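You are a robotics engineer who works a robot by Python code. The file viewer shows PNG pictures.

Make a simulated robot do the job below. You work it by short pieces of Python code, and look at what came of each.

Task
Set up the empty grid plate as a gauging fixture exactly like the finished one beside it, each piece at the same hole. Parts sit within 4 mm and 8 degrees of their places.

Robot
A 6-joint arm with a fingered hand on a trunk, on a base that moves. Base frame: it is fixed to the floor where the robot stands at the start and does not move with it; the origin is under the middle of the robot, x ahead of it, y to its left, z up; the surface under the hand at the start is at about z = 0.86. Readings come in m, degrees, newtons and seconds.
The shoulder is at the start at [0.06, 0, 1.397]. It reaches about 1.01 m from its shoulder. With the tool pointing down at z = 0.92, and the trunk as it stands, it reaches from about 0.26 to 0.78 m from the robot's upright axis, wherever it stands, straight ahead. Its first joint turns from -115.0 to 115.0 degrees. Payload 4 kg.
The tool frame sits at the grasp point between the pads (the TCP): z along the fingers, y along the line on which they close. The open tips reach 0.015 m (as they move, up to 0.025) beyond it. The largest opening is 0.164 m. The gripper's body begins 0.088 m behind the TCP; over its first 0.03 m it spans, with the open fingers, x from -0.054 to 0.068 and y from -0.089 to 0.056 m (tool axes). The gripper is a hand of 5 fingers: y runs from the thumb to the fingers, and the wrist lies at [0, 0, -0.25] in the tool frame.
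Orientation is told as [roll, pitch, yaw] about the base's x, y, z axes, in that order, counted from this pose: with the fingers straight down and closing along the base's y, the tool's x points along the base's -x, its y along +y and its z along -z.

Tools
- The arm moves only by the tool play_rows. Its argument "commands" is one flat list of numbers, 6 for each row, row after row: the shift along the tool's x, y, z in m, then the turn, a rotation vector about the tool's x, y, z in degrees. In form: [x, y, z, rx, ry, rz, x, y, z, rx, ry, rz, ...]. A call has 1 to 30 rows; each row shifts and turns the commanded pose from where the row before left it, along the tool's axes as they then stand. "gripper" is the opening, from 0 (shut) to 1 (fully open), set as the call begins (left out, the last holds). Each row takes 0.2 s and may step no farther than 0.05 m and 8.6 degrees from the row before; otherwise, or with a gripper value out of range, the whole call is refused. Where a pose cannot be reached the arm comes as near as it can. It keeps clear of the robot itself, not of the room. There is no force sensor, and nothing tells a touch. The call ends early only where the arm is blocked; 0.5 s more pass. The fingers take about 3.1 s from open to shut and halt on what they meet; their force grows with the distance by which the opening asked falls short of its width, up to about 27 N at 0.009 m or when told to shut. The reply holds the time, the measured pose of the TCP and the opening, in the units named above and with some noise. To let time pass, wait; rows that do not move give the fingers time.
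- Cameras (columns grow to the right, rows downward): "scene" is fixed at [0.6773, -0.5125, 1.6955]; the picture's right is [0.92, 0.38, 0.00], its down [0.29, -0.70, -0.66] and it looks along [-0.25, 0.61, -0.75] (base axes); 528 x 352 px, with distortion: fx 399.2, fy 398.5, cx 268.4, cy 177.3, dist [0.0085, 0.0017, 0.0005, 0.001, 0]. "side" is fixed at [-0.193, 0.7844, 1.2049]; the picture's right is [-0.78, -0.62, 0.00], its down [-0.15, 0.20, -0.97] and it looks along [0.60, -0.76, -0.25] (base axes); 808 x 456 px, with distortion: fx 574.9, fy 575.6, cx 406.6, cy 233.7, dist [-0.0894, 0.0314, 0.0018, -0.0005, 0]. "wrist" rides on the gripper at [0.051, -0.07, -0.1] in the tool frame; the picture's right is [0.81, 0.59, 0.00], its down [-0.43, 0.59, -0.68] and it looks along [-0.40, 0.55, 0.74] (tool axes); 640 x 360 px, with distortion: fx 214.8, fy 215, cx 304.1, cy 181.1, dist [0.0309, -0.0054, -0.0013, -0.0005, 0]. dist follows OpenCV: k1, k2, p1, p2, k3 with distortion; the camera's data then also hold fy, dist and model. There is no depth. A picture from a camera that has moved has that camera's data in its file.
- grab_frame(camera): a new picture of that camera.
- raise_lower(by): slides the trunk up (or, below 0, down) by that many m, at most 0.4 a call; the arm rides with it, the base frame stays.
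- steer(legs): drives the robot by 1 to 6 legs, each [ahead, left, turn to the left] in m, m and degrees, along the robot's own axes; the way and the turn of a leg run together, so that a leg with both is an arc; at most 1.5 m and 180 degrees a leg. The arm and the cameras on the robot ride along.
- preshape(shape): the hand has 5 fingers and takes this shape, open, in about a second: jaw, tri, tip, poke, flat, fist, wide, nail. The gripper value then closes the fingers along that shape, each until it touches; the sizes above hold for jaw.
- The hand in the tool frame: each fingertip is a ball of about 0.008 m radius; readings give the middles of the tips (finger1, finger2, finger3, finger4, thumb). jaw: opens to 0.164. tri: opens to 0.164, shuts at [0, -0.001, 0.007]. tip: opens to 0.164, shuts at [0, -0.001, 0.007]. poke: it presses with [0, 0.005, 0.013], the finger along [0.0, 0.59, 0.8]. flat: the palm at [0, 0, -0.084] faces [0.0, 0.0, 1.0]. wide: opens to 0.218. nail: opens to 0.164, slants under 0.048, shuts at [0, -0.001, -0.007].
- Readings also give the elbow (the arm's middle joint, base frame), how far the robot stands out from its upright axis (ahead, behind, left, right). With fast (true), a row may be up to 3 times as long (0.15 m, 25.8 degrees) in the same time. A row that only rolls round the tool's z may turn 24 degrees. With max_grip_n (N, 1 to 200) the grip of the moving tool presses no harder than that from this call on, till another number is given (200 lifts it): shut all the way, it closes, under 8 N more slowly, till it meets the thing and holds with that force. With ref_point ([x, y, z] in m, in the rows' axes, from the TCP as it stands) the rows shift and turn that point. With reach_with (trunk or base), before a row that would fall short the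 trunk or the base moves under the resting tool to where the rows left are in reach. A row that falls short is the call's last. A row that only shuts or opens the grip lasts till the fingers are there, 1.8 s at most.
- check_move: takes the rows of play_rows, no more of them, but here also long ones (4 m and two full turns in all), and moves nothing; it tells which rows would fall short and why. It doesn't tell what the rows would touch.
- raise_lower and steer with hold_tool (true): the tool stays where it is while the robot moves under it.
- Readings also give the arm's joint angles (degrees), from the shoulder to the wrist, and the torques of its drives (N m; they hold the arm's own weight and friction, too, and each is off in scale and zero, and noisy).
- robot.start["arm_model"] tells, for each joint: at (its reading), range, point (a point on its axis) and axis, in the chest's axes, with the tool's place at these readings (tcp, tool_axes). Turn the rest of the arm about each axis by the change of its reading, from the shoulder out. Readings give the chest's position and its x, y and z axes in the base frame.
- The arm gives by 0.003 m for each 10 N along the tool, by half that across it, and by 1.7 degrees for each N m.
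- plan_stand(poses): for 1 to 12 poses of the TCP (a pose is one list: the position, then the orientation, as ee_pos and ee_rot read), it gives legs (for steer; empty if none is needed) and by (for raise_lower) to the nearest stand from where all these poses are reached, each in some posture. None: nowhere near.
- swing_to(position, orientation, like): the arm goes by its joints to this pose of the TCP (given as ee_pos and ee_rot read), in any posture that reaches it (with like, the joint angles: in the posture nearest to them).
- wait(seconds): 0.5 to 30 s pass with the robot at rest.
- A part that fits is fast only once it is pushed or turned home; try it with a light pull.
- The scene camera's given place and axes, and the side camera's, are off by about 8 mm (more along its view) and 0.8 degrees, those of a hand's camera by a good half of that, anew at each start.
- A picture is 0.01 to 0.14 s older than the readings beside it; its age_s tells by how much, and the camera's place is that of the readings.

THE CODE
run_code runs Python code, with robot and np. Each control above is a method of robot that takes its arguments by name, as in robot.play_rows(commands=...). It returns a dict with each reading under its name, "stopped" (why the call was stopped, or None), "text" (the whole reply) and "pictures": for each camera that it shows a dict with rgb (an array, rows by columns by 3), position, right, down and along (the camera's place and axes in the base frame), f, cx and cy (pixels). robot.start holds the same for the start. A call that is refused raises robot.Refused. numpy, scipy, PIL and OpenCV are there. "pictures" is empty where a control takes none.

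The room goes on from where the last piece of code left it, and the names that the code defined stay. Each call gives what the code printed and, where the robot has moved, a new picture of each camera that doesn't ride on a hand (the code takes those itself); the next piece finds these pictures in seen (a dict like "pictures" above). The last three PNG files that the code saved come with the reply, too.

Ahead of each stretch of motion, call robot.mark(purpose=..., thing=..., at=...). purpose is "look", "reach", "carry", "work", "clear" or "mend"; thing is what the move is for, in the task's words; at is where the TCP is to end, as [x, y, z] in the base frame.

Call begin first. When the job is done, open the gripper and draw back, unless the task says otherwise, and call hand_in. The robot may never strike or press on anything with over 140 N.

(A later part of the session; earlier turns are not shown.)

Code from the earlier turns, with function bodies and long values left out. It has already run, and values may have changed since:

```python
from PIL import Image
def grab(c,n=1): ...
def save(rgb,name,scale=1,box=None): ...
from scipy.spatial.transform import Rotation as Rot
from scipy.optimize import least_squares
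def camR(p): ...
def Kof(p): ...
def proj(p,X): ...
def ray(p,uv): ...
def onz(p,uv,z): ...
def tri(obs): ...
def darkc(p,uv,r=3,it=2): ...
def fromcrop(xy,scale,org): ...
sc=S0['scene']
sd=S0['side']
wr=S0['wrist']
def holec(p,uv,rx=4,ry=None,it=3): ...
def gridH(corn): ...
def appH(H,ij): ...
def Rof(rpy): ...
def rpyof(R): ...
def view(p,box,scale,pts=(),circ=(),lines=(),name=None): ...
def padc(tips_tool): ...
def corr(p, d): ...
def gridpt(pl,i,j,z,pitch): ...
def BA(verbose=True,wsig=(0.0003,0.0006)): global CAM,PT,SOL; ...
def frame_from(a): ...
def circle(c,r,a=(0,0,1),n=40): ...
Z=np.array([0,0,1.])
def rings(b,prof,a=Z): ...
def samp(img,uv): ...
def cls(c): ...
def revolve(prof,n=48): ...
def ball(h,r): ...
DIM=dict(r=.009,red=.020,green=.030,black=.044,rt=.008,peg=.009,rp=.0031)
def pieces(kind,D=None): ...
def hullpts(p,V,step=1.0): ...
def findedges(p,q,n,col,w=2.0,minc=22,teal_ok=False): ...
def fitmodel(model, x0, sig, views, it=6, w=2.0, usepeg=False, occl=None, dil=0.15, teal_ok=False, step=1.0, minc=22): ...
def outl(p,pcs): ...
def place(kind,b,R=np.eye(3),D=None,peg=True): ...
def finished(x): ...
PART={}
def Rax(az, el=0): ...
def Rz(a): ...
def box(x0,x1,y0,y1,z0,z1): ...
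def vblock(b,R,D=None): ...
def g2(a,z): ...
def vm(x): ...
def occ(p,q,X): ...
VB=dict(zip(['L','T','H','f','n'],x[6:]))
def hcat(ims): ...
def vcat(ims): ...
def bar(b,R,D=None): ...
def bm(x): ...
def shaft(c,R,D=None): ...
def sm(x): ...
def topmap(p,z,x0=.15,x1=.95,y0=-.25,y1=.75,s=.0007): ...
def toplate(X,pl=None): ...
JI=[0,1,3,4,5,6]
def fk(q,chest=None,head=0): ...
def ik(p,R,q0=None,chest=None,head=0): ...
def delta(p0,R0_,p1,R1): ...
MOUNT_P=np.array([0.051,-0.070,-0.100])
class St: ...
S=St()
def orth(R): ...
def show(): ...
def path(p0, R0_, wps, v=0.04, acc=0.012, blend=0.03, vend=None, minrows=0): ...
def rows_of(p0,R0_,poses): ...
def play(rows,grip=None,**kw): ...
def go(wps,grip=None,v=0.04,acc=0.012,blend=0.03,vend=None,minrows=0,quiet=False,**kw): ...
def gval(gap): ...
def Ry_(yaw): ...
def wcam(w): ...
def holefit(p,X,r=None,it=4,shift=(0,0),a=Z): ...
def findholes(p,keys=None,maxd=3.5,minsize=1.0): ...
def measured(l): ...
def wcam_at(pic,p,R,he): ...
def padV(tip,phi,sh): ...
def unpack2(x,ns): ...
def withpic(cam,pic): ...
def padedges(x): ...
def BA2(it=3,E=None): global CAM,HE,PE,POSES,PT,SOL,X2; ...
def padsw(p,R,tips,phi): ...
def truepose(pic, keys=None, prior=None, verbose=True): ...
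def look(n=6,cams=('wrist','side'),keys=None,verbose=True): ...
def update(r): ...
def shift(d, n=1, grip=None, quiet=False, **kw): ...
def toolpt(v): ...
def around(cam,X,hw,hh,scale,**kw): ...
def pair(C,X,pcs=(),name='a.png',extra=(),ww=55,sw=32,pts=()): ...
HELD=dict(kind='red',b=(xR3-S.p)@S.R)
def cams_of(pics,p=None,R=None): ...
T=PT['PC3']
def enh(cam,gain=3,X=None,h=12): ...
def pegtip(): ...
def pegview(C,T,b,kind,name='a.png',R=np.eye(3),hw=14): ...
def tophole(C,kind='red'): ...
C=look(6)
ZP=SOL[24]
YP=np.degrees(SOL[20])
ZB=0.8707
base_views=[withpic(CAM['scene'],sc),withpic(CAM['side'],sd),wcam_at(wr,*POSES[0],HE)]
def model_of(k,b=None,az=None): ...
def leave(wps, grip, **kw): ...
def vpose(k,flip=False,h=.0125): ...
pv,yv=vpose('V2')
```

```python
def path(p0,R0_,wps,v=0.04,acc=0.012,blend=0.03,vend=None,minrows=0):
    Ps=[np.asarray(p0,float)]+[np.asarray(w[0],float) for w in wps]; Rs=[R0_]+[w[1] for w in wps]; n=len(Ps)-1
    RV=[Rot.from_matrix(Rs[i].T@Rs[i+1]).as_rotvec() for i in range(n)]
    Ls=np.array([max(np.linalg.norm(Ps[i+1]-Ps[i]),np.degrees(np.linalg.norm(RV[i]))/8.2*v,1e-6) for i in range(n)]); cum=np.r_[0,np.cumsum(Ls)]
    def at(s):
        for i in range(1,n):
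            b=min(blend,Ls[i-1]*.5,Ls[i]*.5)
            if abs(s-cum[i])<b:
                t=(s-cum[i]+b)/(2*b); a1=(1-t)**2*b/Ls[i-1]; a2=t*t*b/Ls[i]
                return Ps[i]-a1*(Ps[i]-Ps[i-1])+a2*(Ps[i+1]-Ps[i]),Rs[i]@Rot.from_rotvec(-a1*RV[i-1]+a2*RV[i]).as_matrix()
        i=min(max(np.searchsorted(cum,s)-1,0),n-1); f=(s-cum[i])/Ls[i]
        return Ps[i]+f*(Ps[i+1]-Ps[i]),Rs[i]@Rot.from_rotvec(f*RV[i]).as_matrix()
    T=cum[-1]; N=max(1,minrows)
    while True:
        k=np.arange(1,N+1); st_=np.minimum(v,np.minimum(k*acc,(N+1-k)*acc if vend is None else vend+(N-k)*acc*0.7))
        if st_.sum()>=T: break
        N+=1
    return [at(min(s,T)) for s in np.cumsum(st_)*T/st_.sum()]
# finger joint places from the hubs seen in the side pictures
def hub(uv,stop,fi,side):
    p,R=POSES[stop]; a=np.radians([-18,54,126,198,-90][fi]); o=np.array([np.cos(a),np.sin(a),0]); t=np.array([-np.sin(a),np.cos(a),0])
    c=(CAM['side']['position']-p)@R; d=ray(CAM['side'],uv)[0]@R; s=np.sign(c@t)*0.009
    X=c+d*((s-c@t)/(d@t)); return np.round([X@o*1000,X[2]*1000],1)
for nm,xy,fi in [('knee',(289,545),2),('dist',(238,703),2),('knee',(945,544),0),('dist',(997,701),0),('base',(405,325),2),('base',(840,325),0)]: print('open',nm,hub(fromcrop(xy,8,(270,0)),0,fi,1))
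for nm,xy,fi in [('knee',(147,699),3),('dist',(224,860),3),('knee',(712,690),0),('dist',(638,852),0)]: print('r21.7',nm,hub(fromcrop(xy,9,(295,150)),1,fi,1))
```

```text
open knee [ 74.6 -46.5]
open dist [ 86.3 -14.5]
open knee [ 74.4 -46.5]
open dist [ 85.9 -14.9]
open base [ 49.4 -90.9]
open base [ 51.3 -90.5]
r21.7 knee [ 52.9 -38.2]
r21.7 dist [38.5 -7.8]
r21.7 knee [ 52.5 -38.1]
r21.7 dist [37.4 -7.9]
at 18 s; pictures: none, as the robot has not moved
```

```python
from functools import lru_cache
FB=np.array([.048,-.090]); FL=[.052,.0338,.022]
@lru_cache(None)
def finger2d(r_mm,z_mm=7.0):
    def f(q):
        a=np.cumsum([q[0],q[1],.72*q[1]]); return FB+np.cumsum(np.array(FL)[:,None]*np.c_[-np.sin(a),np.cos(a)],0)
    s=least_squares(lambda q:(f(q)[-1]-[r_mm/1000,z_mm/1000])*1000,[-.2,.5],bounds=([-1.5,0],[1,1.6])); return np.r_[[FB],f(s.x)]
print(finger2d(21.7).round(4),finger2d(90.).round(4),finger2d(15.).round(4),finger2d(34.).round(4))
FAZ=np.radians([-18,54,126,198,-90])
def handspheres(rs,shape='jaw'):
    rs=np.broadcast_to(np.asarray(rs,float),5).copy(); P_=[];Rr=[];N=[]
    for i,a in enumerate(FAZ):
        J=finger2d(round(rs[i]*1000,1)) if not(shape=='tri' and i in(0,3)) else finger2d(119.,-12.)
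        o=np.array([np.cos(a),np.sin(a)])
        for s in range(3):
            for f in np.linspace(0,1,[7,6,5][s]):
                q=J[s]+(J[s+1]-J[s])*f; rad=.0098
                if s==2: q=q+np.array([.0012,0]); rad=.0095
                P_.append(np.r_[q[0]*o,q[1]]); Rr.append(rad); N.append('f%d.%d'%(i+1,s))
    for a in np.linspace(0,2*np.pi,15,endpoint=False):
        for rr,z,rad in[(.040,-.102,.018),(.025,-.125,.018)]: P_.append([rr*np.cos(a),rr*np.sin(a),z]); Rr.append(rad); N.append('palm')
    for z,rad in[(-.16,.032),(-.19,.042),(-.22,.046),(-.25,.05)]: P_.append([0,0,z]); Rr.append(rad); N.append('wrist')
    cd=MOUNT_P/np.linalg.norm(MOUNT_P[:2]); cd[2]=0
    P_.append(MOUNT_P+cd*.008+[0,0,-.011]); Rr.append(.021); N.append('cam')
    for f in(.5,.7,.85): P_.append(np.r_[MOUNT_P[:2]*f,-.116]); Rr.append(.009); N.append('camarm')
    return np.array(P_),np.array(Rr),N
def sdbox(P_,c,R,h):
    q=np.abs((P_-c)@R)-h; return np.linalg.norm(np.maximum(q,0),axis=1)+np.minimum(q.max(1),0)
def sdcyl(P_,b,a,h0,h1,r):
    d=P_-b; t=d@a; q=np.c_[np.linalg.norm(d-np.outer(t,a),axis=1)-r,np.abs(t-(h0+h1)/2)-(h1-h0)/2]
    return np.linalg.norm(np.maximum(q,0),axis=1)+np.minimum(q.max(1),0)
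ZT=ZB-.0095; RP=Rz(SOL[20]); CP=np.r_[SOL[18:20],0]
def pbox(x0,x1,y0,y1,z0,z1): return lambda P_:sdbox(P_,CP+RP@[(x0+x1)/2,(y0+y1)/2,(z0+z1)/2],RP,np.array([x1-x0,y1-y0,z1-z0])/2)
STATIC={'bench':pbox(-.126,.467,-.478,.48,ZT-.03,ZT),'bench2':pbox(-.126,.467,-1.6,-.50,ZT-.03,ZT),'wall':pbox(.47,.7,-2,2,0,3),'plate':pbox(-.084,.084,-.118,.119,ZT,ZP),'flange':pbox(-.084,.084,-.134,.135,ZT,ZT+.003),
 'tray':pbox(-.080,.117,-.415,-.193,ZT,ZP-.0005),'traybase':pbox(-.082,.161,-.433,-.177,ZT,ZT+.003),'cradle1':pbox(.12,.158,-.245,-.23,ZT,ZT+.02),'cradle2':pbox(.12,.158,-.36,-.345,ZT,ZT+.02),
 'model':pbox(-.07,.11,.20,.43,ZT,ZP+.075),'modelbar':pbox(.05,.13,.20,.45,ZT,ZP+.15)}
SH=dict(L=.066,r=.0075,c=.041,t=.0022,R=.011); PART['SHAFT']['b']=np.array([.8185,-.1035,ZT+.011])
def sdpart(k,P_):
    v=PART[k]; kind=v['kind']; b=v['b']
    if kind=='v': return sdbox(P_,b+Z*.012,Rz(v['az']),np.array([.027,.008,.012]))
    if kind=='bar': return sdbox(P_,b+Z*.0065,Rz(v['az']),np.array([.0637,.0087,.0065]))
    if kind=='shaft':
        a=Rax(v['az'])[:,2]; return np.min([sdcyl(P_,b,a,-SH['L'],SH['L'],SH['r'])]+[sdcyl(P_,b,a,s*SH['c']-SH['t'],s*SH['c']+SH['t'],SH['R']) for s in(1,-1)],0)
    a=Rax(v['az'])[:,2] if v.get('lying') else Z; d=[sdcyl(P_,b,a,-.0095,0,.0034)]
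    if kind in DIM: d.append(sdcyl(P_,b,a,0,DIM[kind],.009))
    elif kind=='gold': d+=[sdcyl(P_,b,a,0,.013,.008),sdcyl(P_,b,a,0,.018,.0055),sdcyl(P_,b,a,0,.0235,.0025)]
    else: d+=[sdcyl(P_,b,a,0,.012,.008),np.linalg.norm(P_-b-a*.02,axis=1)-.007]
    return np.min(d,0)
def clear(poses,rs,skip=(),shape='jaw',held=None,top=3):
    Hs,Hr,Hn=handspheres(rs,shape)
    if held is not None: Hs=np.r_[Hs,held[0]]; Hr=np.r_[Hr,held[1]]; Hn=Hn+['held']*len(held[1])
    P_=np.concatenate([Hs@R.T+p for p,R in poses]); Rr=np.tile(Hr,len(poses)); out=[]
    for k in list(STATIC)+list(PART):
        if k in skip: continue
        d=(STATIC[k](P_) if k in STATIC else sdpart(k,P_))-Rr; i=d.argmin(); out.append((round(float(d[i]*1000),1),k,Hn[i%len(Hr)],int(i//len(Hr))))
    return sorted(out)[:top]
def dense(wps,**kw):
    ps=[(S.p,S.R)]+path(S.p,S.R,wps,**kw); o=[]
    for (a,A),(b,B) in zip(ps[:-1],ps[1:]):
        rv=Rot.from_matrix(A.T@B).as_rotvec()
        for f in(.25,.5,.75,1): o.append((a+(b-a)*f,A@Rot.from_rotvec(rv*f).as_matrix()))
    return o
wps=[(S.p+[0,0,.085],S.R),(pv+[-.01,0,.085],Ry_(yv)),(pv+[0,0,.035],Ry_(yv))]
cl=clear(dense(wps,v=.04,acc=.01,vend=.005),.034,skip=['R3']); print(cl, clear([(pv,Ry_(yv))],.034,skip=['V2']))
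assert cl[0][0]>2
go(wps,grip=gval(.052),v=.04,acc=.01,vend=.005)
C=look(8,('wrist','side','scene'))
pair(C,PART['V2']['b']+Z*.015,model_of('V2'))
save(C['wrist']['rgb'],'b.png',2)
Image.fromarray(hcat([around(C['side'],PT['PC3'],20,20,15,lines=outl(C['side'],model_of('R3'))),view(C['scene'],(230,20,380,160),6)])).save('c.png')
```

```text
[[ 0.048  -0.09  ]
 [ 0.0527 -0.0382]
 [ 0.038  -0.0078]
 [ 0.0217  0.007 ]] [[ 0.048  -0.09  ]
 [ 0.0773 -0.047 ]
 [ 0.0877 -0.0149]
 [ 0.09    0.007 ]] [[ 0.048  -0.09  ]
 [ 0.0467 -0.038 ]
 [ 0.031  -0.0081]
 [ 0.015   0.007 ]] [[ 0.048  -0.09  ]
 [ 0.0618 -0.0399]
 [ 0.0499 -0.0082]
 [ 0.034   0.007 ]]
[(4.8, 'plate', 'f5.2', 0), (17.2, 'V2', 'f2.2', 83), (17.6, 'flange', 'f5.2', 0)] [(13.4, 'bench', 'f1.2', 0), (38.2, 'K2', 'f3.1', 0), (58.7, 'W2', 'f4.1', 0)]
t 22.3 stopped None | p [0.7405 0.1443 0.9238] rpy [ 1.000e-01 -2.400e-01 -1.283e+02] | ee [0.7408, 0.1446, 0.9229] [0.1, -0.3, -128.3] | cmd-p [ 0.8  2.3 -0.4] gap 0.0517
   tips r [33.  34.9 33.6 33.8 33.6] z [7.2 6.8 6.4 6.  5.7] q [-11.9, 83.1, 0.0, 46.1, -0.2, 50.8, 50.2] tq [-0.17, -36.71, 0.02, -10.31, -0.37, 0.06, 0.06] chest [0.0027, 0.0012, 1.3965]
holes 2 / 2 corr [ 0.1 -0.3  0.6 -0.2  1.8  2.8] sd [0.57 0.59 0.63] -> p [0.7406 0.144  0.9245] [ 3.0000e-02 -3.2000e-01 -1.2814e+02] cmd-p [ 0.7  2.5 -1.1]
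at 22 s; pictures: scene, side, a.png, b.png, c.png
```

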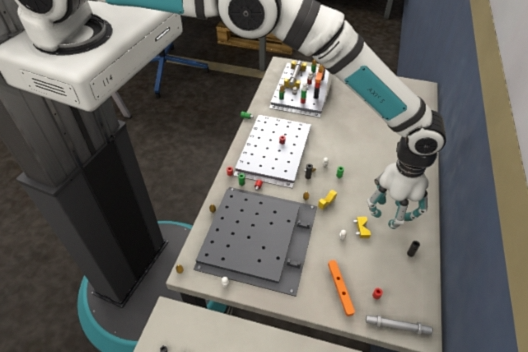

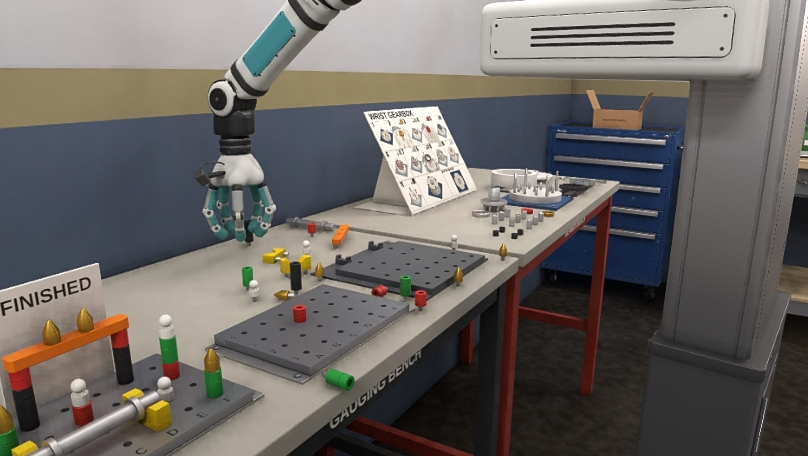

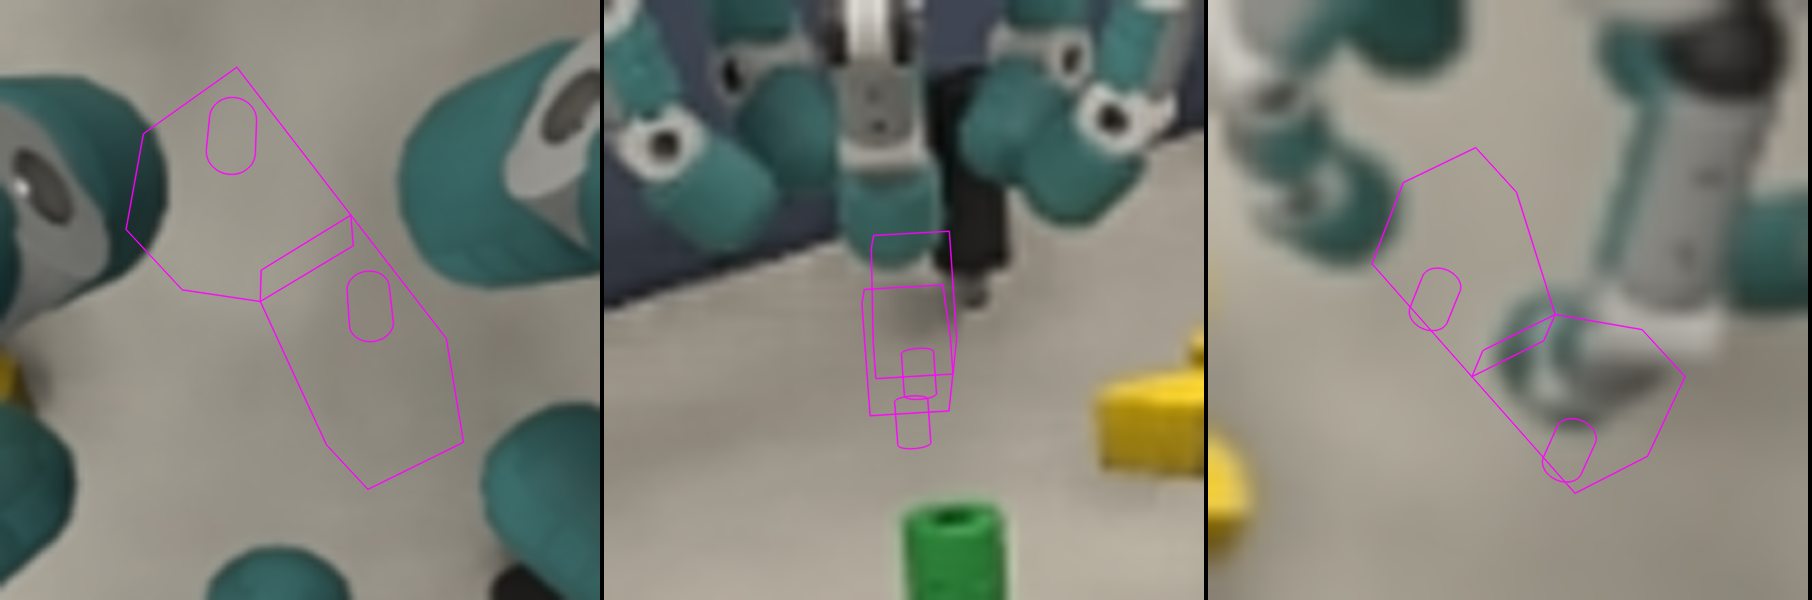

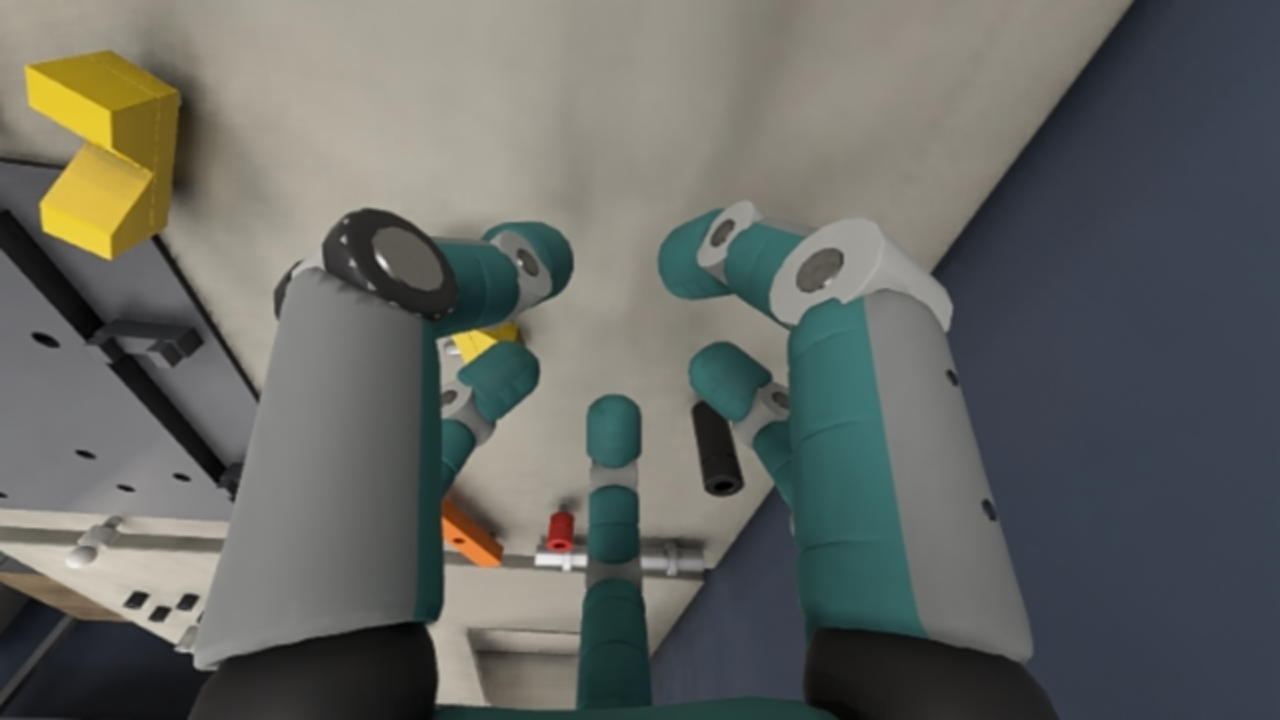

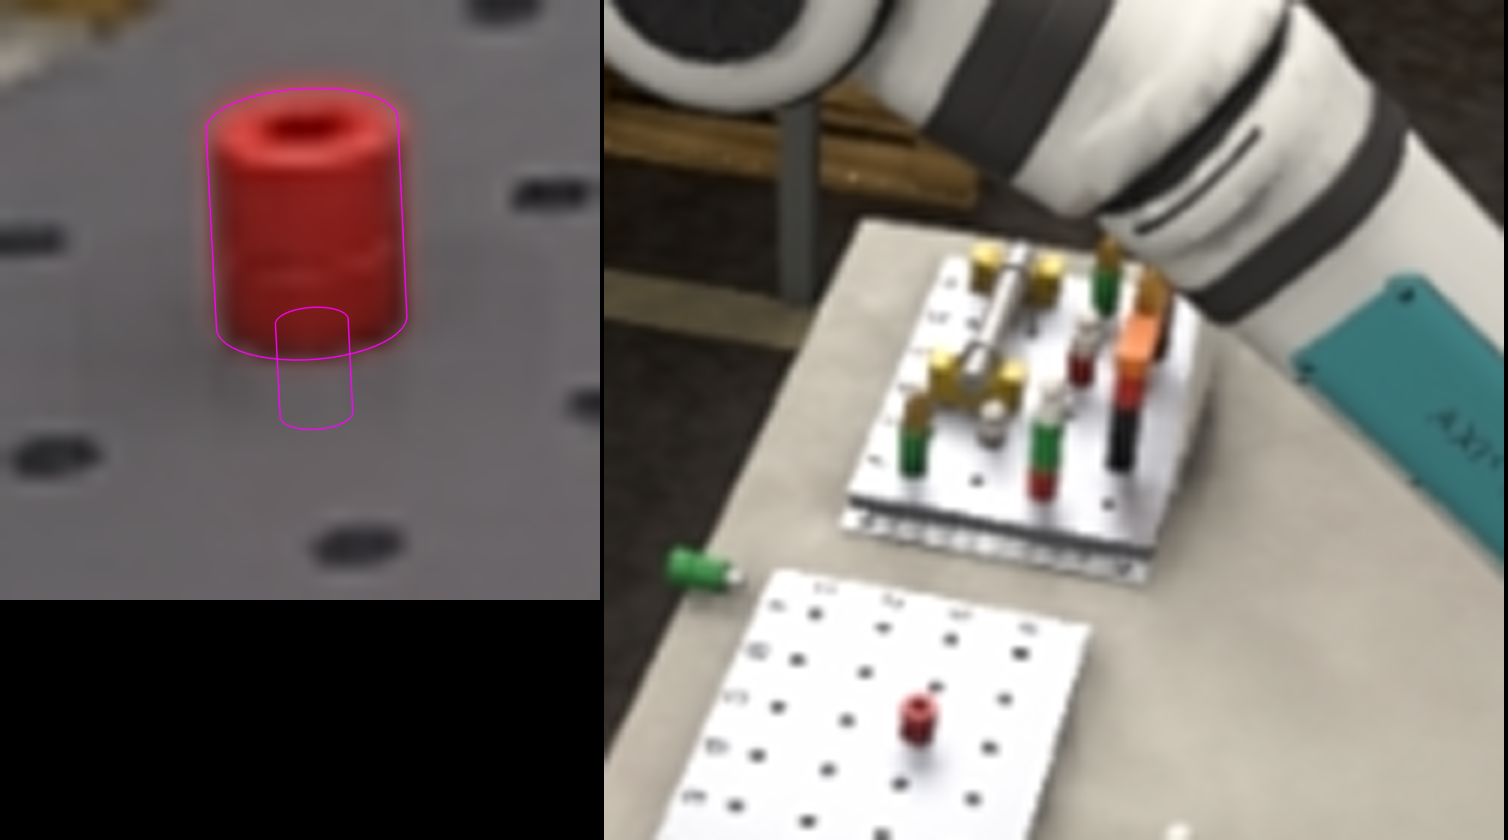

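```python
def Rlying(az): # V-block on its side: part z (towards the V) points to azimuth az
    z=np.array([np.cos(az),np.sin(az),0]); return np.c_[np.cross(Z,z),Z,z]
X=onz(C['scene'],(362,227),ZT+.012)[0]; print(X)
best=None
for az in np.radians([-10,10,30,50]):
    m=lambda x:vblock(np.r_[x[:2],ZT+.008],Rlying(x[2]))
    x,inf=fitmodel(m,np.r_[X[:2]-.012*np.array([np.cos(az),np.sin(az)]),az],[.01,.01,.5],[C['scene'],C['side'],C['wrist']],w=2,it=9,step=.7)
    print(x.round(4),np.degrees(x[2]).round(1),inf['n'],inf['med'])
    if best is None or sum(inf['n'])>best[1]: best=(x,sum(inf['n']))
xv=best[0]
al=m(xv)
for k in PART:
    if k!='V2': al+=model_of(k)
view(C['scene'],(170,100,440,345),5.5,lines=outl(C['scene'],al),name='a.png')
view(C['side'],(225,205,525,400),5.5,lines=outl(C['side'],al),name='b.png')
pair(C,np.r_[xv[:2],ZT+.008],m(xv),'c.png',ww=35,sw=26)
```

```text
[0.68752249 0.10116362 0.8732    ]
[0.6717 0.102  0.1508] 8.6 [44, 57, 7] 0.18298041192953673
[0.679  0.1002 0.4527] 25.9 [92, 77, 38] 0.1662774125585597
[0.679  0.1002 0.4528] 25.9 [92, 77, 38] 0.16661881906046971
[0.679  0.1002 0.4535] 26.0 [92, 77, 38] 0.16616545402431424
at 22 s; pictures: a.png, b.png, c.png
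```

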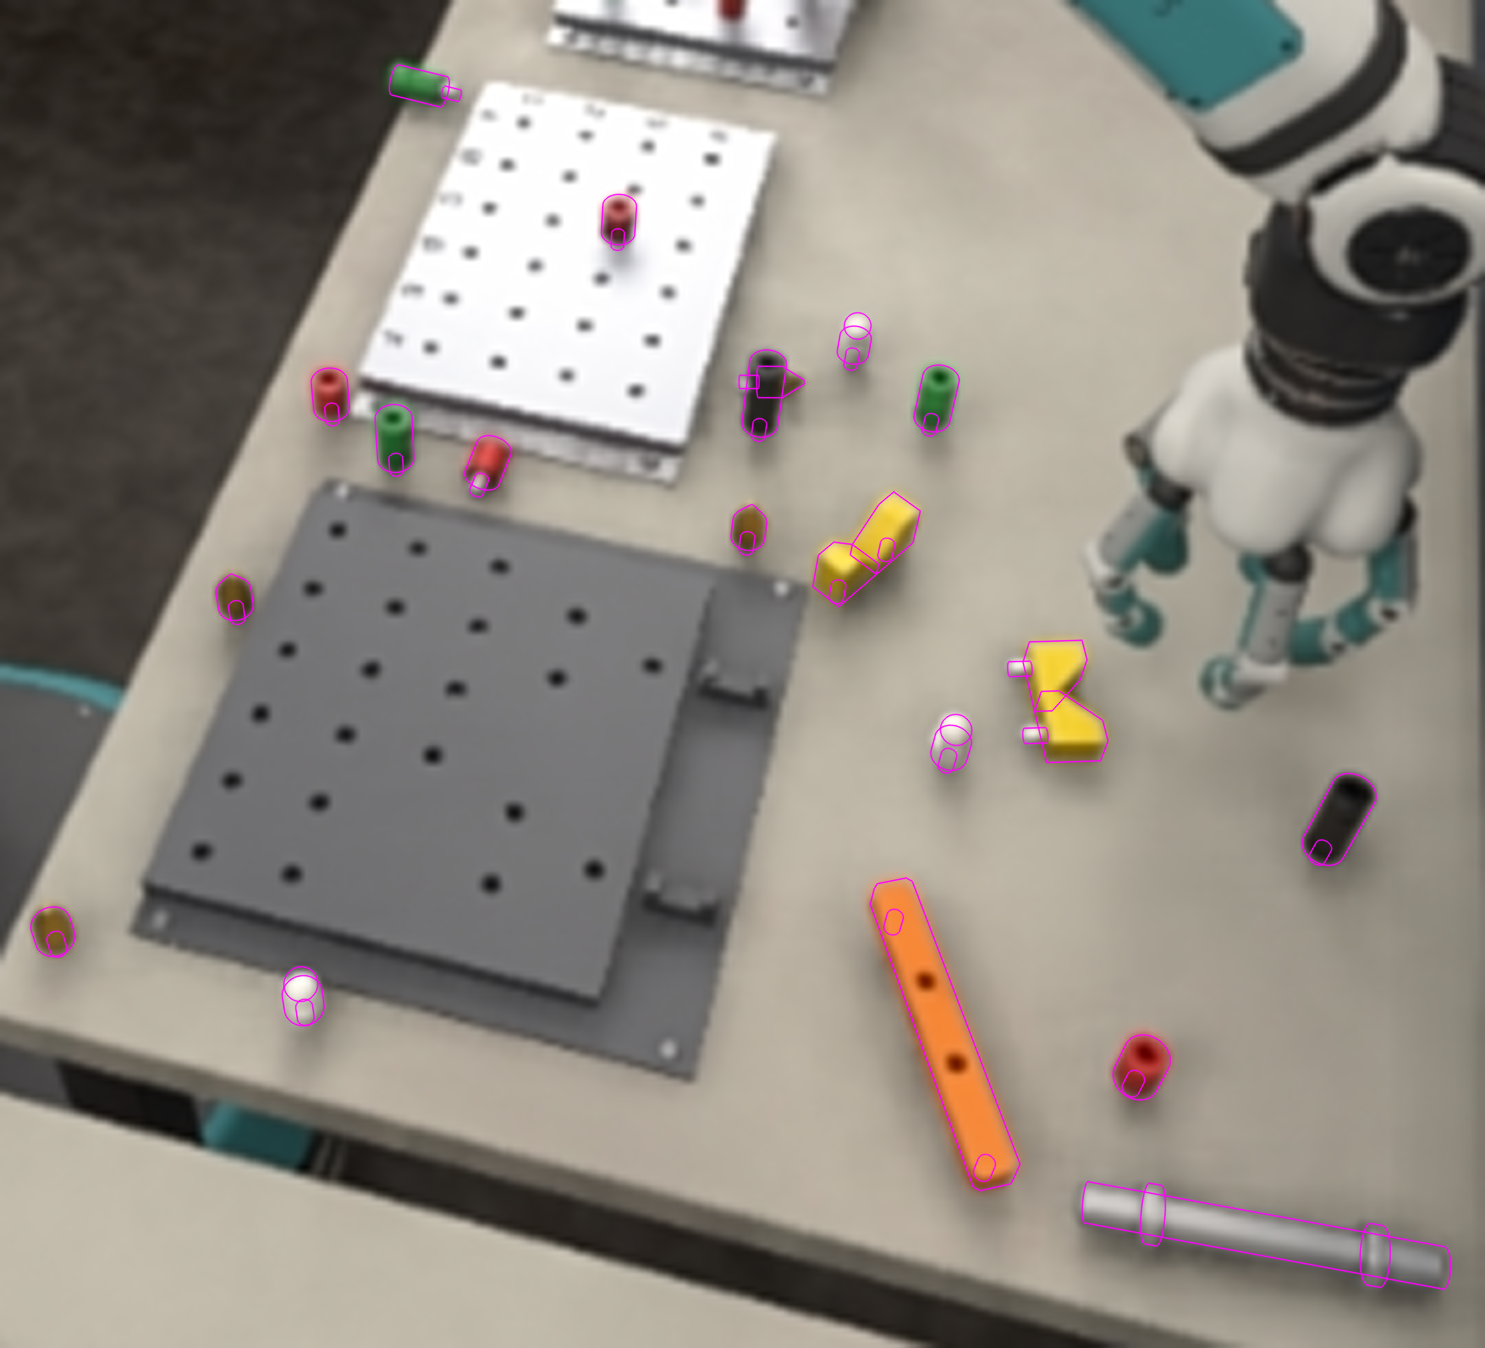

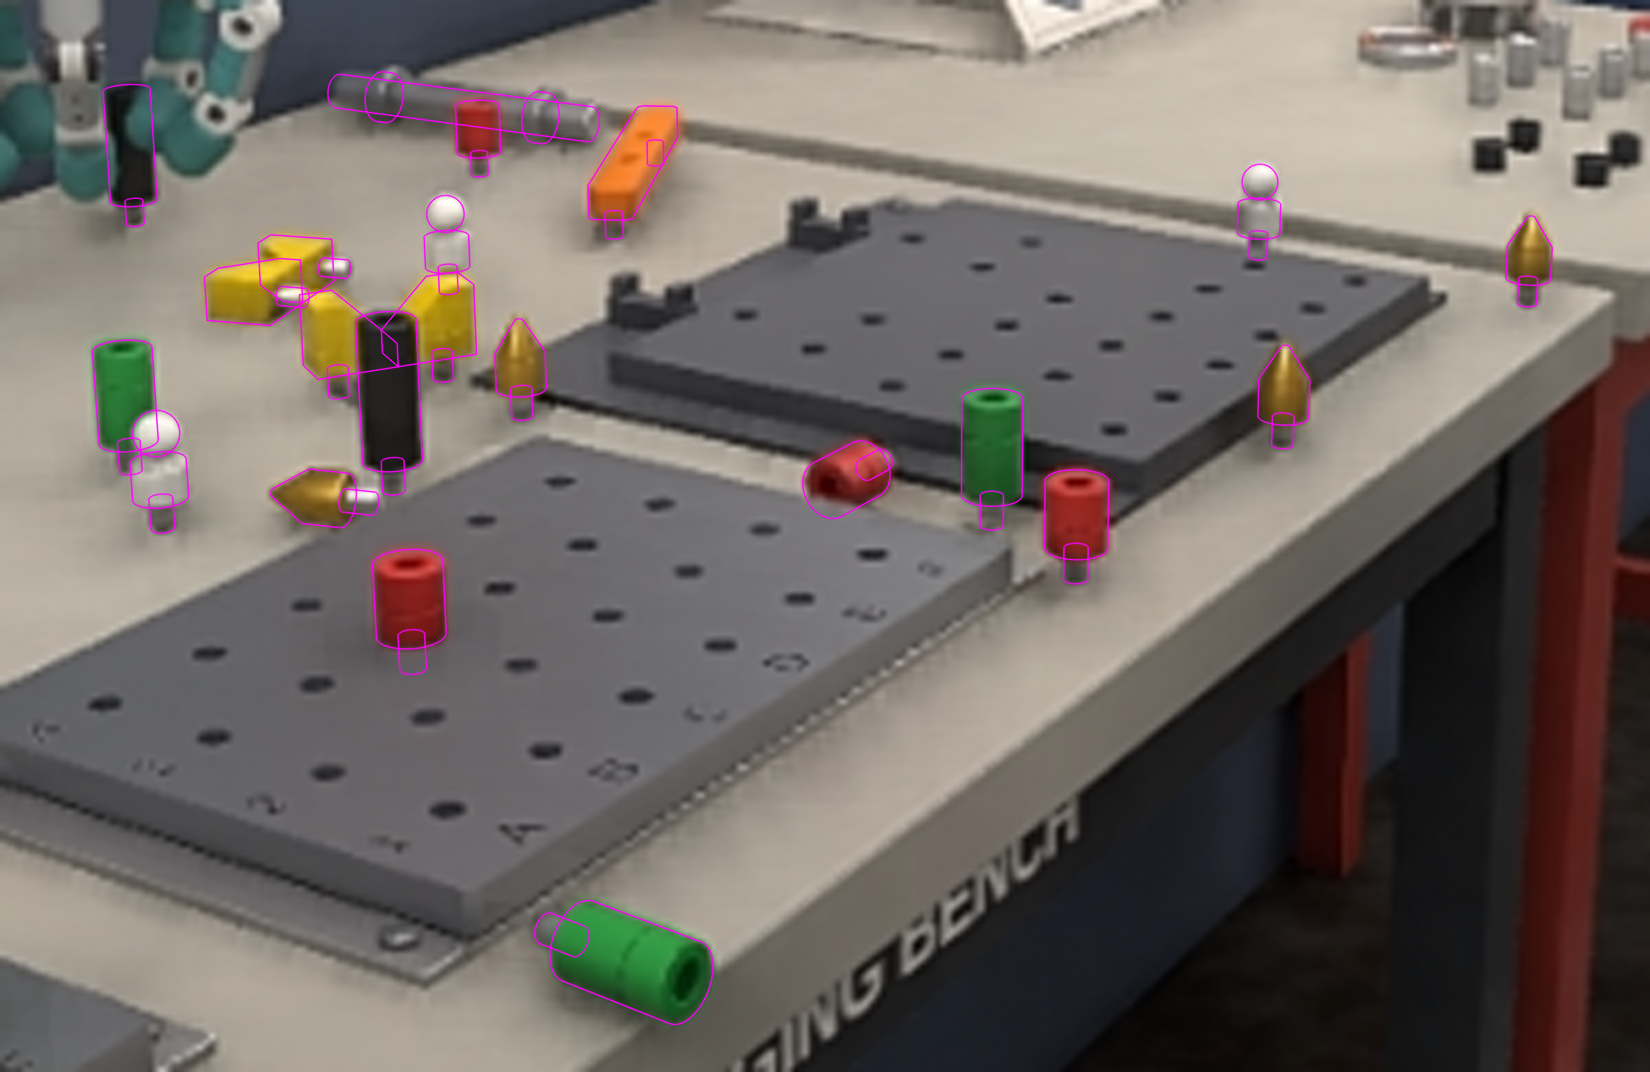

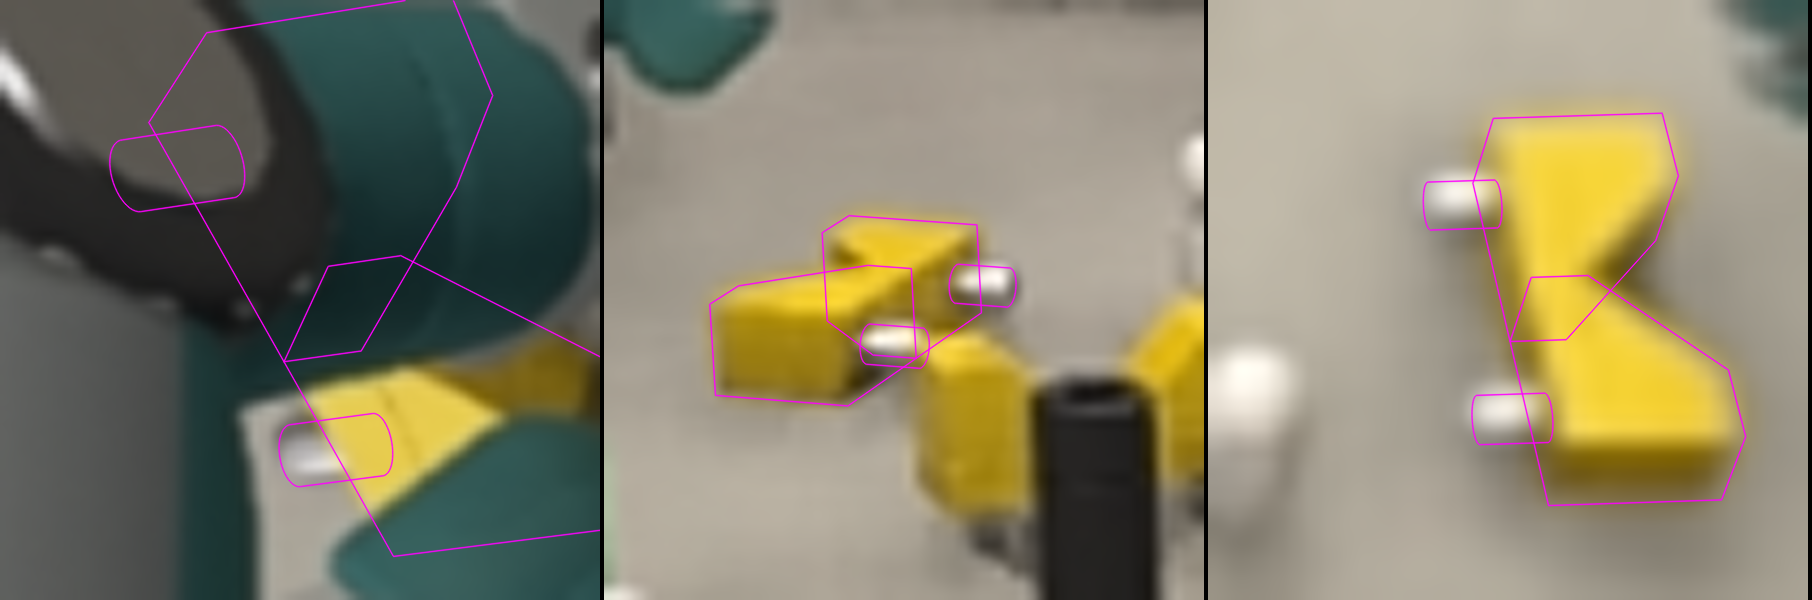

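```python
PART['V2'].update(b=np.r_[xv[:2],ZT+.008],az=xv[2],lying=True)
_sdpart0=sdpart; _model0=model_of
def sdpart(k,P_):
    v=PART[k]
    if v['kind']=='v' and v.get('lying'):
        R=Rlying(v['az']); return sdbox(P_,v['b']+R[:,2]*.0075,R,np.array([.027,.008,.0168]))
    return _sdpart0(k,P_)
def model_of(k,b=None,az=None):
    v=PART[k]
    if v['kind']=='v' and v.get('lying'): return vblock(v['b'] if b is None else b,Rlying(v['az'] if az is None else az))
    return _model0(k,b,az)
def u2(deg): return np.array([np.cos(np.radians(deg)),np.sin(np.radians(deg)),0])
def leanR(phi,haz,beta):
    # tool azimuth phi faces base azimuth haz, and that side is lowered by beta
    R=Ry_(haz-180+phi); h=u2(haz); return Rot.from_rotvec(np.cross(Z,h)*np.radians(beta)).as_matrix()@R
PHI=162.; RC=.0585
def v2pick():
    v=PART['V2']; az=np.degrees(v['az']); R=leanR(PHI,az+180,0); pin=v['b']+u2(az)*.015; pin[2]=ZT+.011
    return pin-R@(u2(PHI)*RC*.809+Z*.007),R
pg,Rg=v2pick(); print(pg,rpyof(Rg),clear([(pg,Rg)],.065,top=4))
def ikpath(poses,q0=None):
    q=np.array([S.r['joint angles'][j] for j in JI]) if q0 is None else q0; o=[]
    for p,R in poses: q,e=ik(p,R,q,chest=S.r['chest position']); o.append(np.r_[q,e])
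    return np.array(o)
TD=(PT['PD1']+PT['PD2'])/2
np.set_printoptions(suppress=True,linewidth=170)
for beta in (76,80,84):
    Rp=leanR(PHI,YP-90,beta); pp=TD+Z*.016-Rp@(u2(PHI)*RC*.809+Z*.007)
    wps=[(pg+Z*.08,Rg),(pp+Z*.09,Rp),(pp,Rp)]
    ps=path(pg,Rg,wps); o=ikpath([(pg,Rg)]+ps)
    print(beta,pp.round(3),len(ps),clear([(pp,Rp)],.055,skip=['V2'],top=4)); print(o[::3 if beta==80 else 30].round(0)); print(o[-1].round(1))
    print(robot.check_move(commands=rows_of(S.p,S.R,[(pg+Z*.08,Rg)]+wps[1:]))['text'])
```

```text
[0.7350106  0.12744135 0.8792    ] [   0.            0.         -172.06109004] [(1.5, 'bench', 'f1.2', 0), (2.4, 'V2', 'f3.2', 0), (4.1, 'K2', 'f2.1', 0), (32.7, 'W2', 'f3.2', 0)]
76 [0.346 0.259 0.941] 19 [(2.6, 'plate', 'f3.2', 0), (15.3, 'flange', 'f3.2', 0), (18.3, 'bench', 'f3.2', 0), (22.3, 'G1', 'palm', 0)]
[[-11.  89.  41.   0.  50.  93.   0.]]
[ -3.4  82.3 108.1  88.   75.4 -82.7   0. ]
every row is in reach
fingertips at the last pose, as now bent (base frame): [[0.344, 0.275, 0.971], [0.377, 0.274, 0.949], [0.365, 0.263, 0.912], [0.326, 0.257, 0.913], [0.313, 0.264, 0.949]]
80 [0.347 0.256 0.941] 20 [(1.3, 'plate', 'f3.2', 0), (14.0, 'flange', 'f3.2', 0), (16.2, 'G1', 'palm', 0), (17.0, 'bench', 'f3.2', 0)]
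[[-11.  89.  41.   0.  50.  93.   0.]
 [-11.  78.  53.   1.  48.  92.   0.]
 [ -9.  61.  88.  35.  27.  48.   0.]
 [ -5.  55. 107.  85.  34. -19.   0.]
 [ -1.  58. 117.  95.  54. -51.   0.]
 [ -1.  66. 119.  90.  72. -72.   0.]
 [ -2.  79. 111.  86.  79. -82.   0.]]
[ -2.2  85.  105.3  86.   79.1 -82.5   0. ]
every row is in reach
fingertips at the last pose, as now bent (base frame): [[0.345, 0.269, 0.972], [0.378, 0.27, 0.95], [0.365, 0.262, 0.912], [0.326, 0.255, 0.913], [0.313, 0.26, 0.95]]
84 [0.347 0.253 0.941] 20 [(-0.1, 'plate', 'f3.2', 0), (11.4, 'G1', 'palm', 0), (12.7, 'flange', 'f3.2', 0), (15.7, 'bench', 'f3.2', 0)]
[[-11.  89.  41.   0.  50.  93.   0.]]
[ -1.2  86.4 103.7  84.5  81.  -82.2   6.7]
every row is in reach
fingertips at the last pose, as now bent (base frame): [[0.346, 0.264, 0.973], [0.378, 0.266, 0.95], [0.366, 0.26, 0.913], [0.326, 0.254, 0.913], [0.314, 0.256, 0.95]]
at 22 s; pictures: scene, side
```

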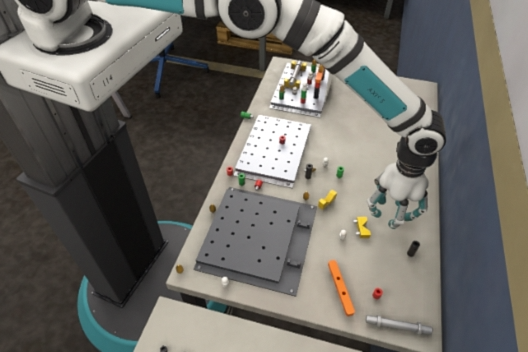

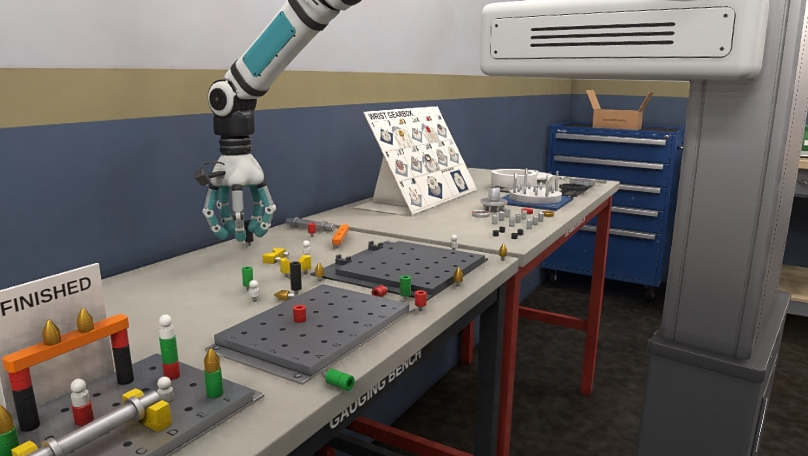

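```python
def gr(r): return (2*r-.0164)/.164
def v2pick():
    v=PART['V2']; az=np.degrees(v['az']); R=leanR(PHI,az+180,0); pin=v['b']+u2(az)*.016; pin[2]=ZT+.011
    return pin-R@(u2(PHI)*RC*.809+Z*.007),R
pg,Rg=v2pick()
wps=[(np.r_[pg[:2],.935],Rg),(pg+Z*.022,Rg)]
kw=dict(v=.025,acc=.008,vend=.004,blend=.015)
cl=clear(dense(wps,**kw),.065); print(cl); assert cl[0][0]>2
robot.mark(purpose='mend',thing='fallen yellow V-block, for D1-D2',at=[float(a) for a in pg])
go(wps,grip=gr(.065),**kw)
C=look(8,('wrist','side','scene'))
m=lambda x:vblock(np.r_[x[:2],x[3]],Rlying(x[2]))
x,inf=fitmodel(m,np.r_[xv,ZT+.008],[.003,.003,.1,.001],[C['scene'],C['side'],C['wrist']],w=2,it=6,step=.7); print(x.round(4),np.degrees(x[2]),inf['n'],inf['med'])
x1,inf=fitmodel(m,x,[.003,.003,.1,.0005],[C['wrist']],w=2,it=6,step=.7); print(x1.round(4),np.degrees(x1[2]),inf['n'],inf['med'])
pair(C,np.r_[x[:2],ZT+.008]+u2(26)*.01,m(x),'a.png',ww=55,sw=40)
save(C['wrist']['rgb'],'b.png',2)
```

```text
[(3.2, 'K2', 'f2.2', 38), (11.3, 'V2', 'f3.2', 39), (23.5, 'bench', 'f1.2', 39)]
t 24.8 stopped None | p [0.7348 0.128  0.9003] rpy [  -0.22   -0.08 -172.18] | ee [0.7346, 0.1285, 0.899] [-0.3, -0.1, -172.2] | cmd-p [ 1.8  2.5 -0.2] gap 0.1125
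   tips r [63.8 64.4 64.3 64.2 65.3] z [7.8 7.4 6.6 7.1 6.9] q [-10.5, 85.1, 0.0, 46.1, 0.4, 48.7, 92.4] tq [0.12, -36.86, -0.18, -10.84, -0.26, 0.16, -0.03] chest [0.0025, 0.0011, 1.3965]
holes 2 / 2 corr [ 0.2 -0.4  0.1 -0.3  0.5  2. ] sd [0.54 0.61 0.44] -> p [0.7349 0.1276 0.9004] [  -0.2    -0.1  -172.07] cmd-p [ 1.6  2.9 -0.3]
[0.6779 0.1007 0.4303 0.8684] 24.653941731932747 [56, 68, 204] 0.11990401858013035
[0.6766 0.0993 0.4266 0.8664] 24.443304201019522 [203] 0.06319665137677714
at 25 s; pictures: scene, side, a.png, b.png
```

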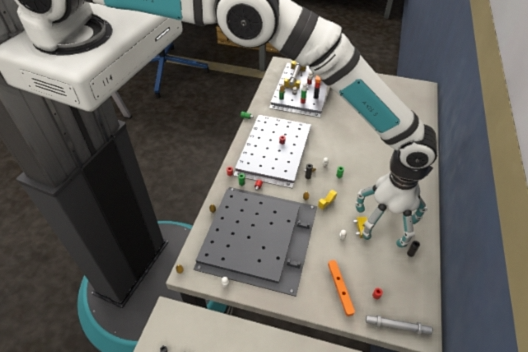

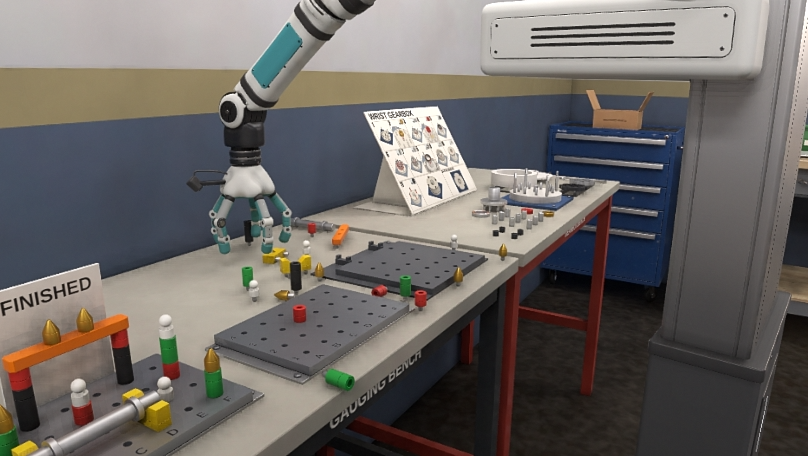

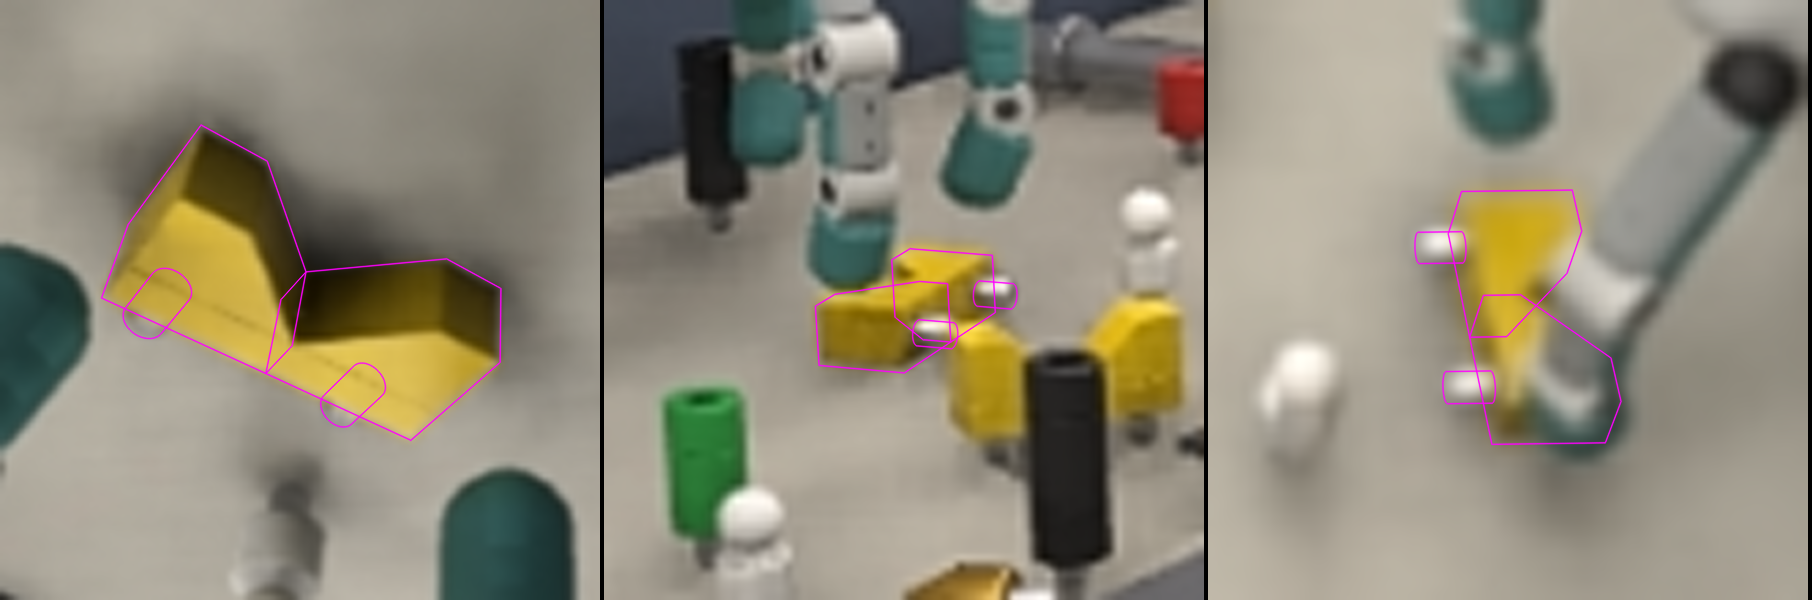

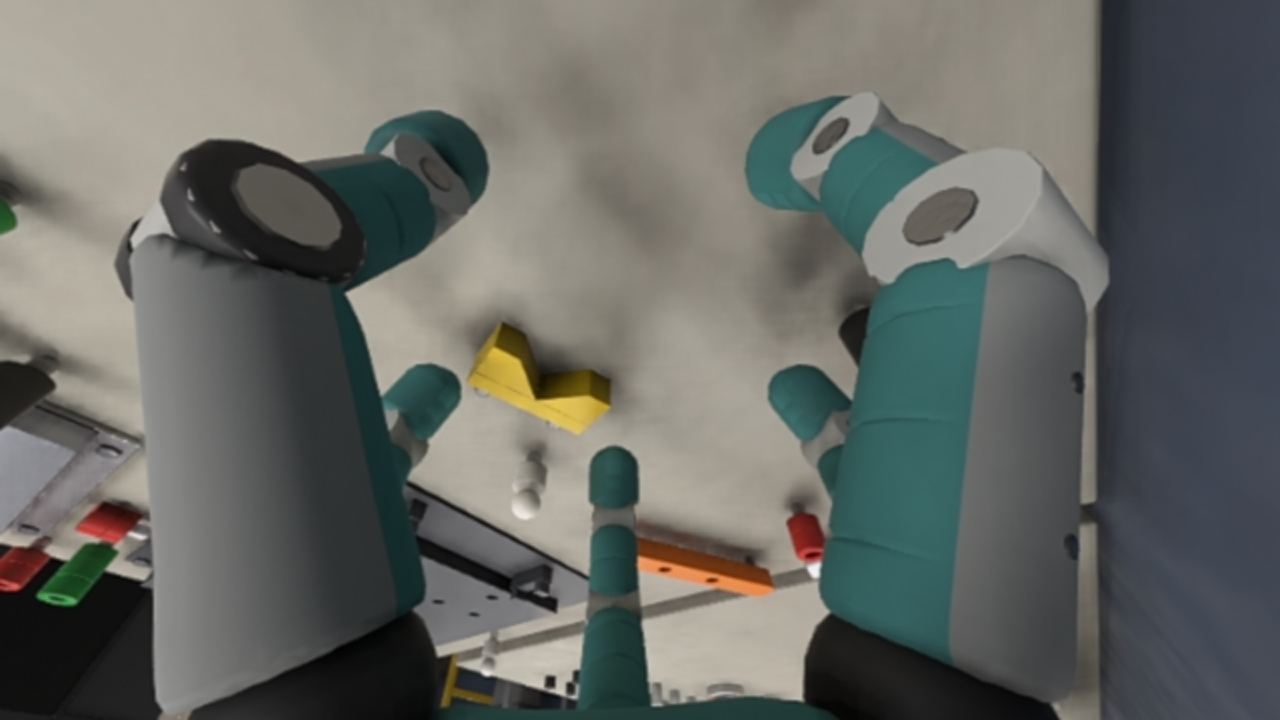

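```python
VB.update(L=.027,H=.024,f=.016)
x,inf=fitmodel(m,np.r_[x[:3],ZT+.0077],[.003,.003,.1,.0002],[C['scene'],C['side'],C['wrist']],w=2,it=4,step=.7); print(x.round(4),np.degrees(x[2]),inf['n'],inf['med'])
PART['V2'].update(b=np.r_[x[:2],ZT+.008],az=x[2]); pg,Rg=v2pick(); print(pg,clear([(pg,Rg)],.0645,top=4))
go([(pg,Rg)],v=.01,acc=.005)
C=look(6,('wrist','side'))
def intool(b,R): return (b-S.p)@S.R,S.R.T@R
x,inf=fitmodel(m,np.r_[x[:3],ZT+.008],[.003,.003,.1,.0003],[C['wrist'],C['side']],w=2,it=4,step=.7); print(x.round(4),np.degrees(x[2]),inf['n'],inf['med'])
Rb=Rlying(x[2]); b=np.r_[x[:2],x[3]]
print('tips in block frame',((S.tips@S.R.T+S.p-b)@Rb*1000).round(1))
pair(C,b+u2(26)*.01,m(x),'a.png',ww=70,sw=40)
```

```text
[0.6781 0.1009 0.4295 0.8686] 24.606086977394312 [55, 68, 201] 0.11206424551930787
[0.73567513 0.12728633 0.8792    ] [(1.5, 'bench', 'f1.2', 0), (2.1, 'V2', 'f3.2', 0), (5.1, 'K2', 'f2.1', 0), (32.1, 'W2', 'f3.2', 0)]
t 25.8 stopped None | p [0.7354 0.1282 0.8799] rpy [  -0.24    0.09 -173.42] | ee [0.7359, 0.1292, 0.8791] [-0.2, 0.1, -173.4] | cmd-p [ 1.9  2.1 -1. ] gap 0.1125
   tips r [63.8 64.4 64.3 64.2 65.3] z [7.8 7.4 6.6 7.1 6.9] q [-10.5, 88.6, 0.0, 42.3, 0.4, 48.8, 93.7] tq [-0.56, -36.5, 0.11, -9.92, -0.38, 0.05, 0.03] chest [0.0027, 0.0011, 1.3965]
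holes 0 / 0 corr [0. 0. 0. 0. 0. 0.] sd [0.6 0.6 0.6] -> p [0.7354 0.1282 0.8799] [  -0.24    0.09 -173.42] cmd-p [ 1.9  2.1 -1. ]
[0.6779 0.1015 0.4225 0.8688] 24.20686302423977 [180, 27] 0.07531371686331705
tips in block frame [[  1.6   3.5 127.2]
 [-60.3   3.5  83.7]
 [-37.2   4.2  11.5]
 [ 38.2   4.   11.1]
 [ 62.9   4.5  83.4]]
at 26 s; pictures: scene, side, a.png
```

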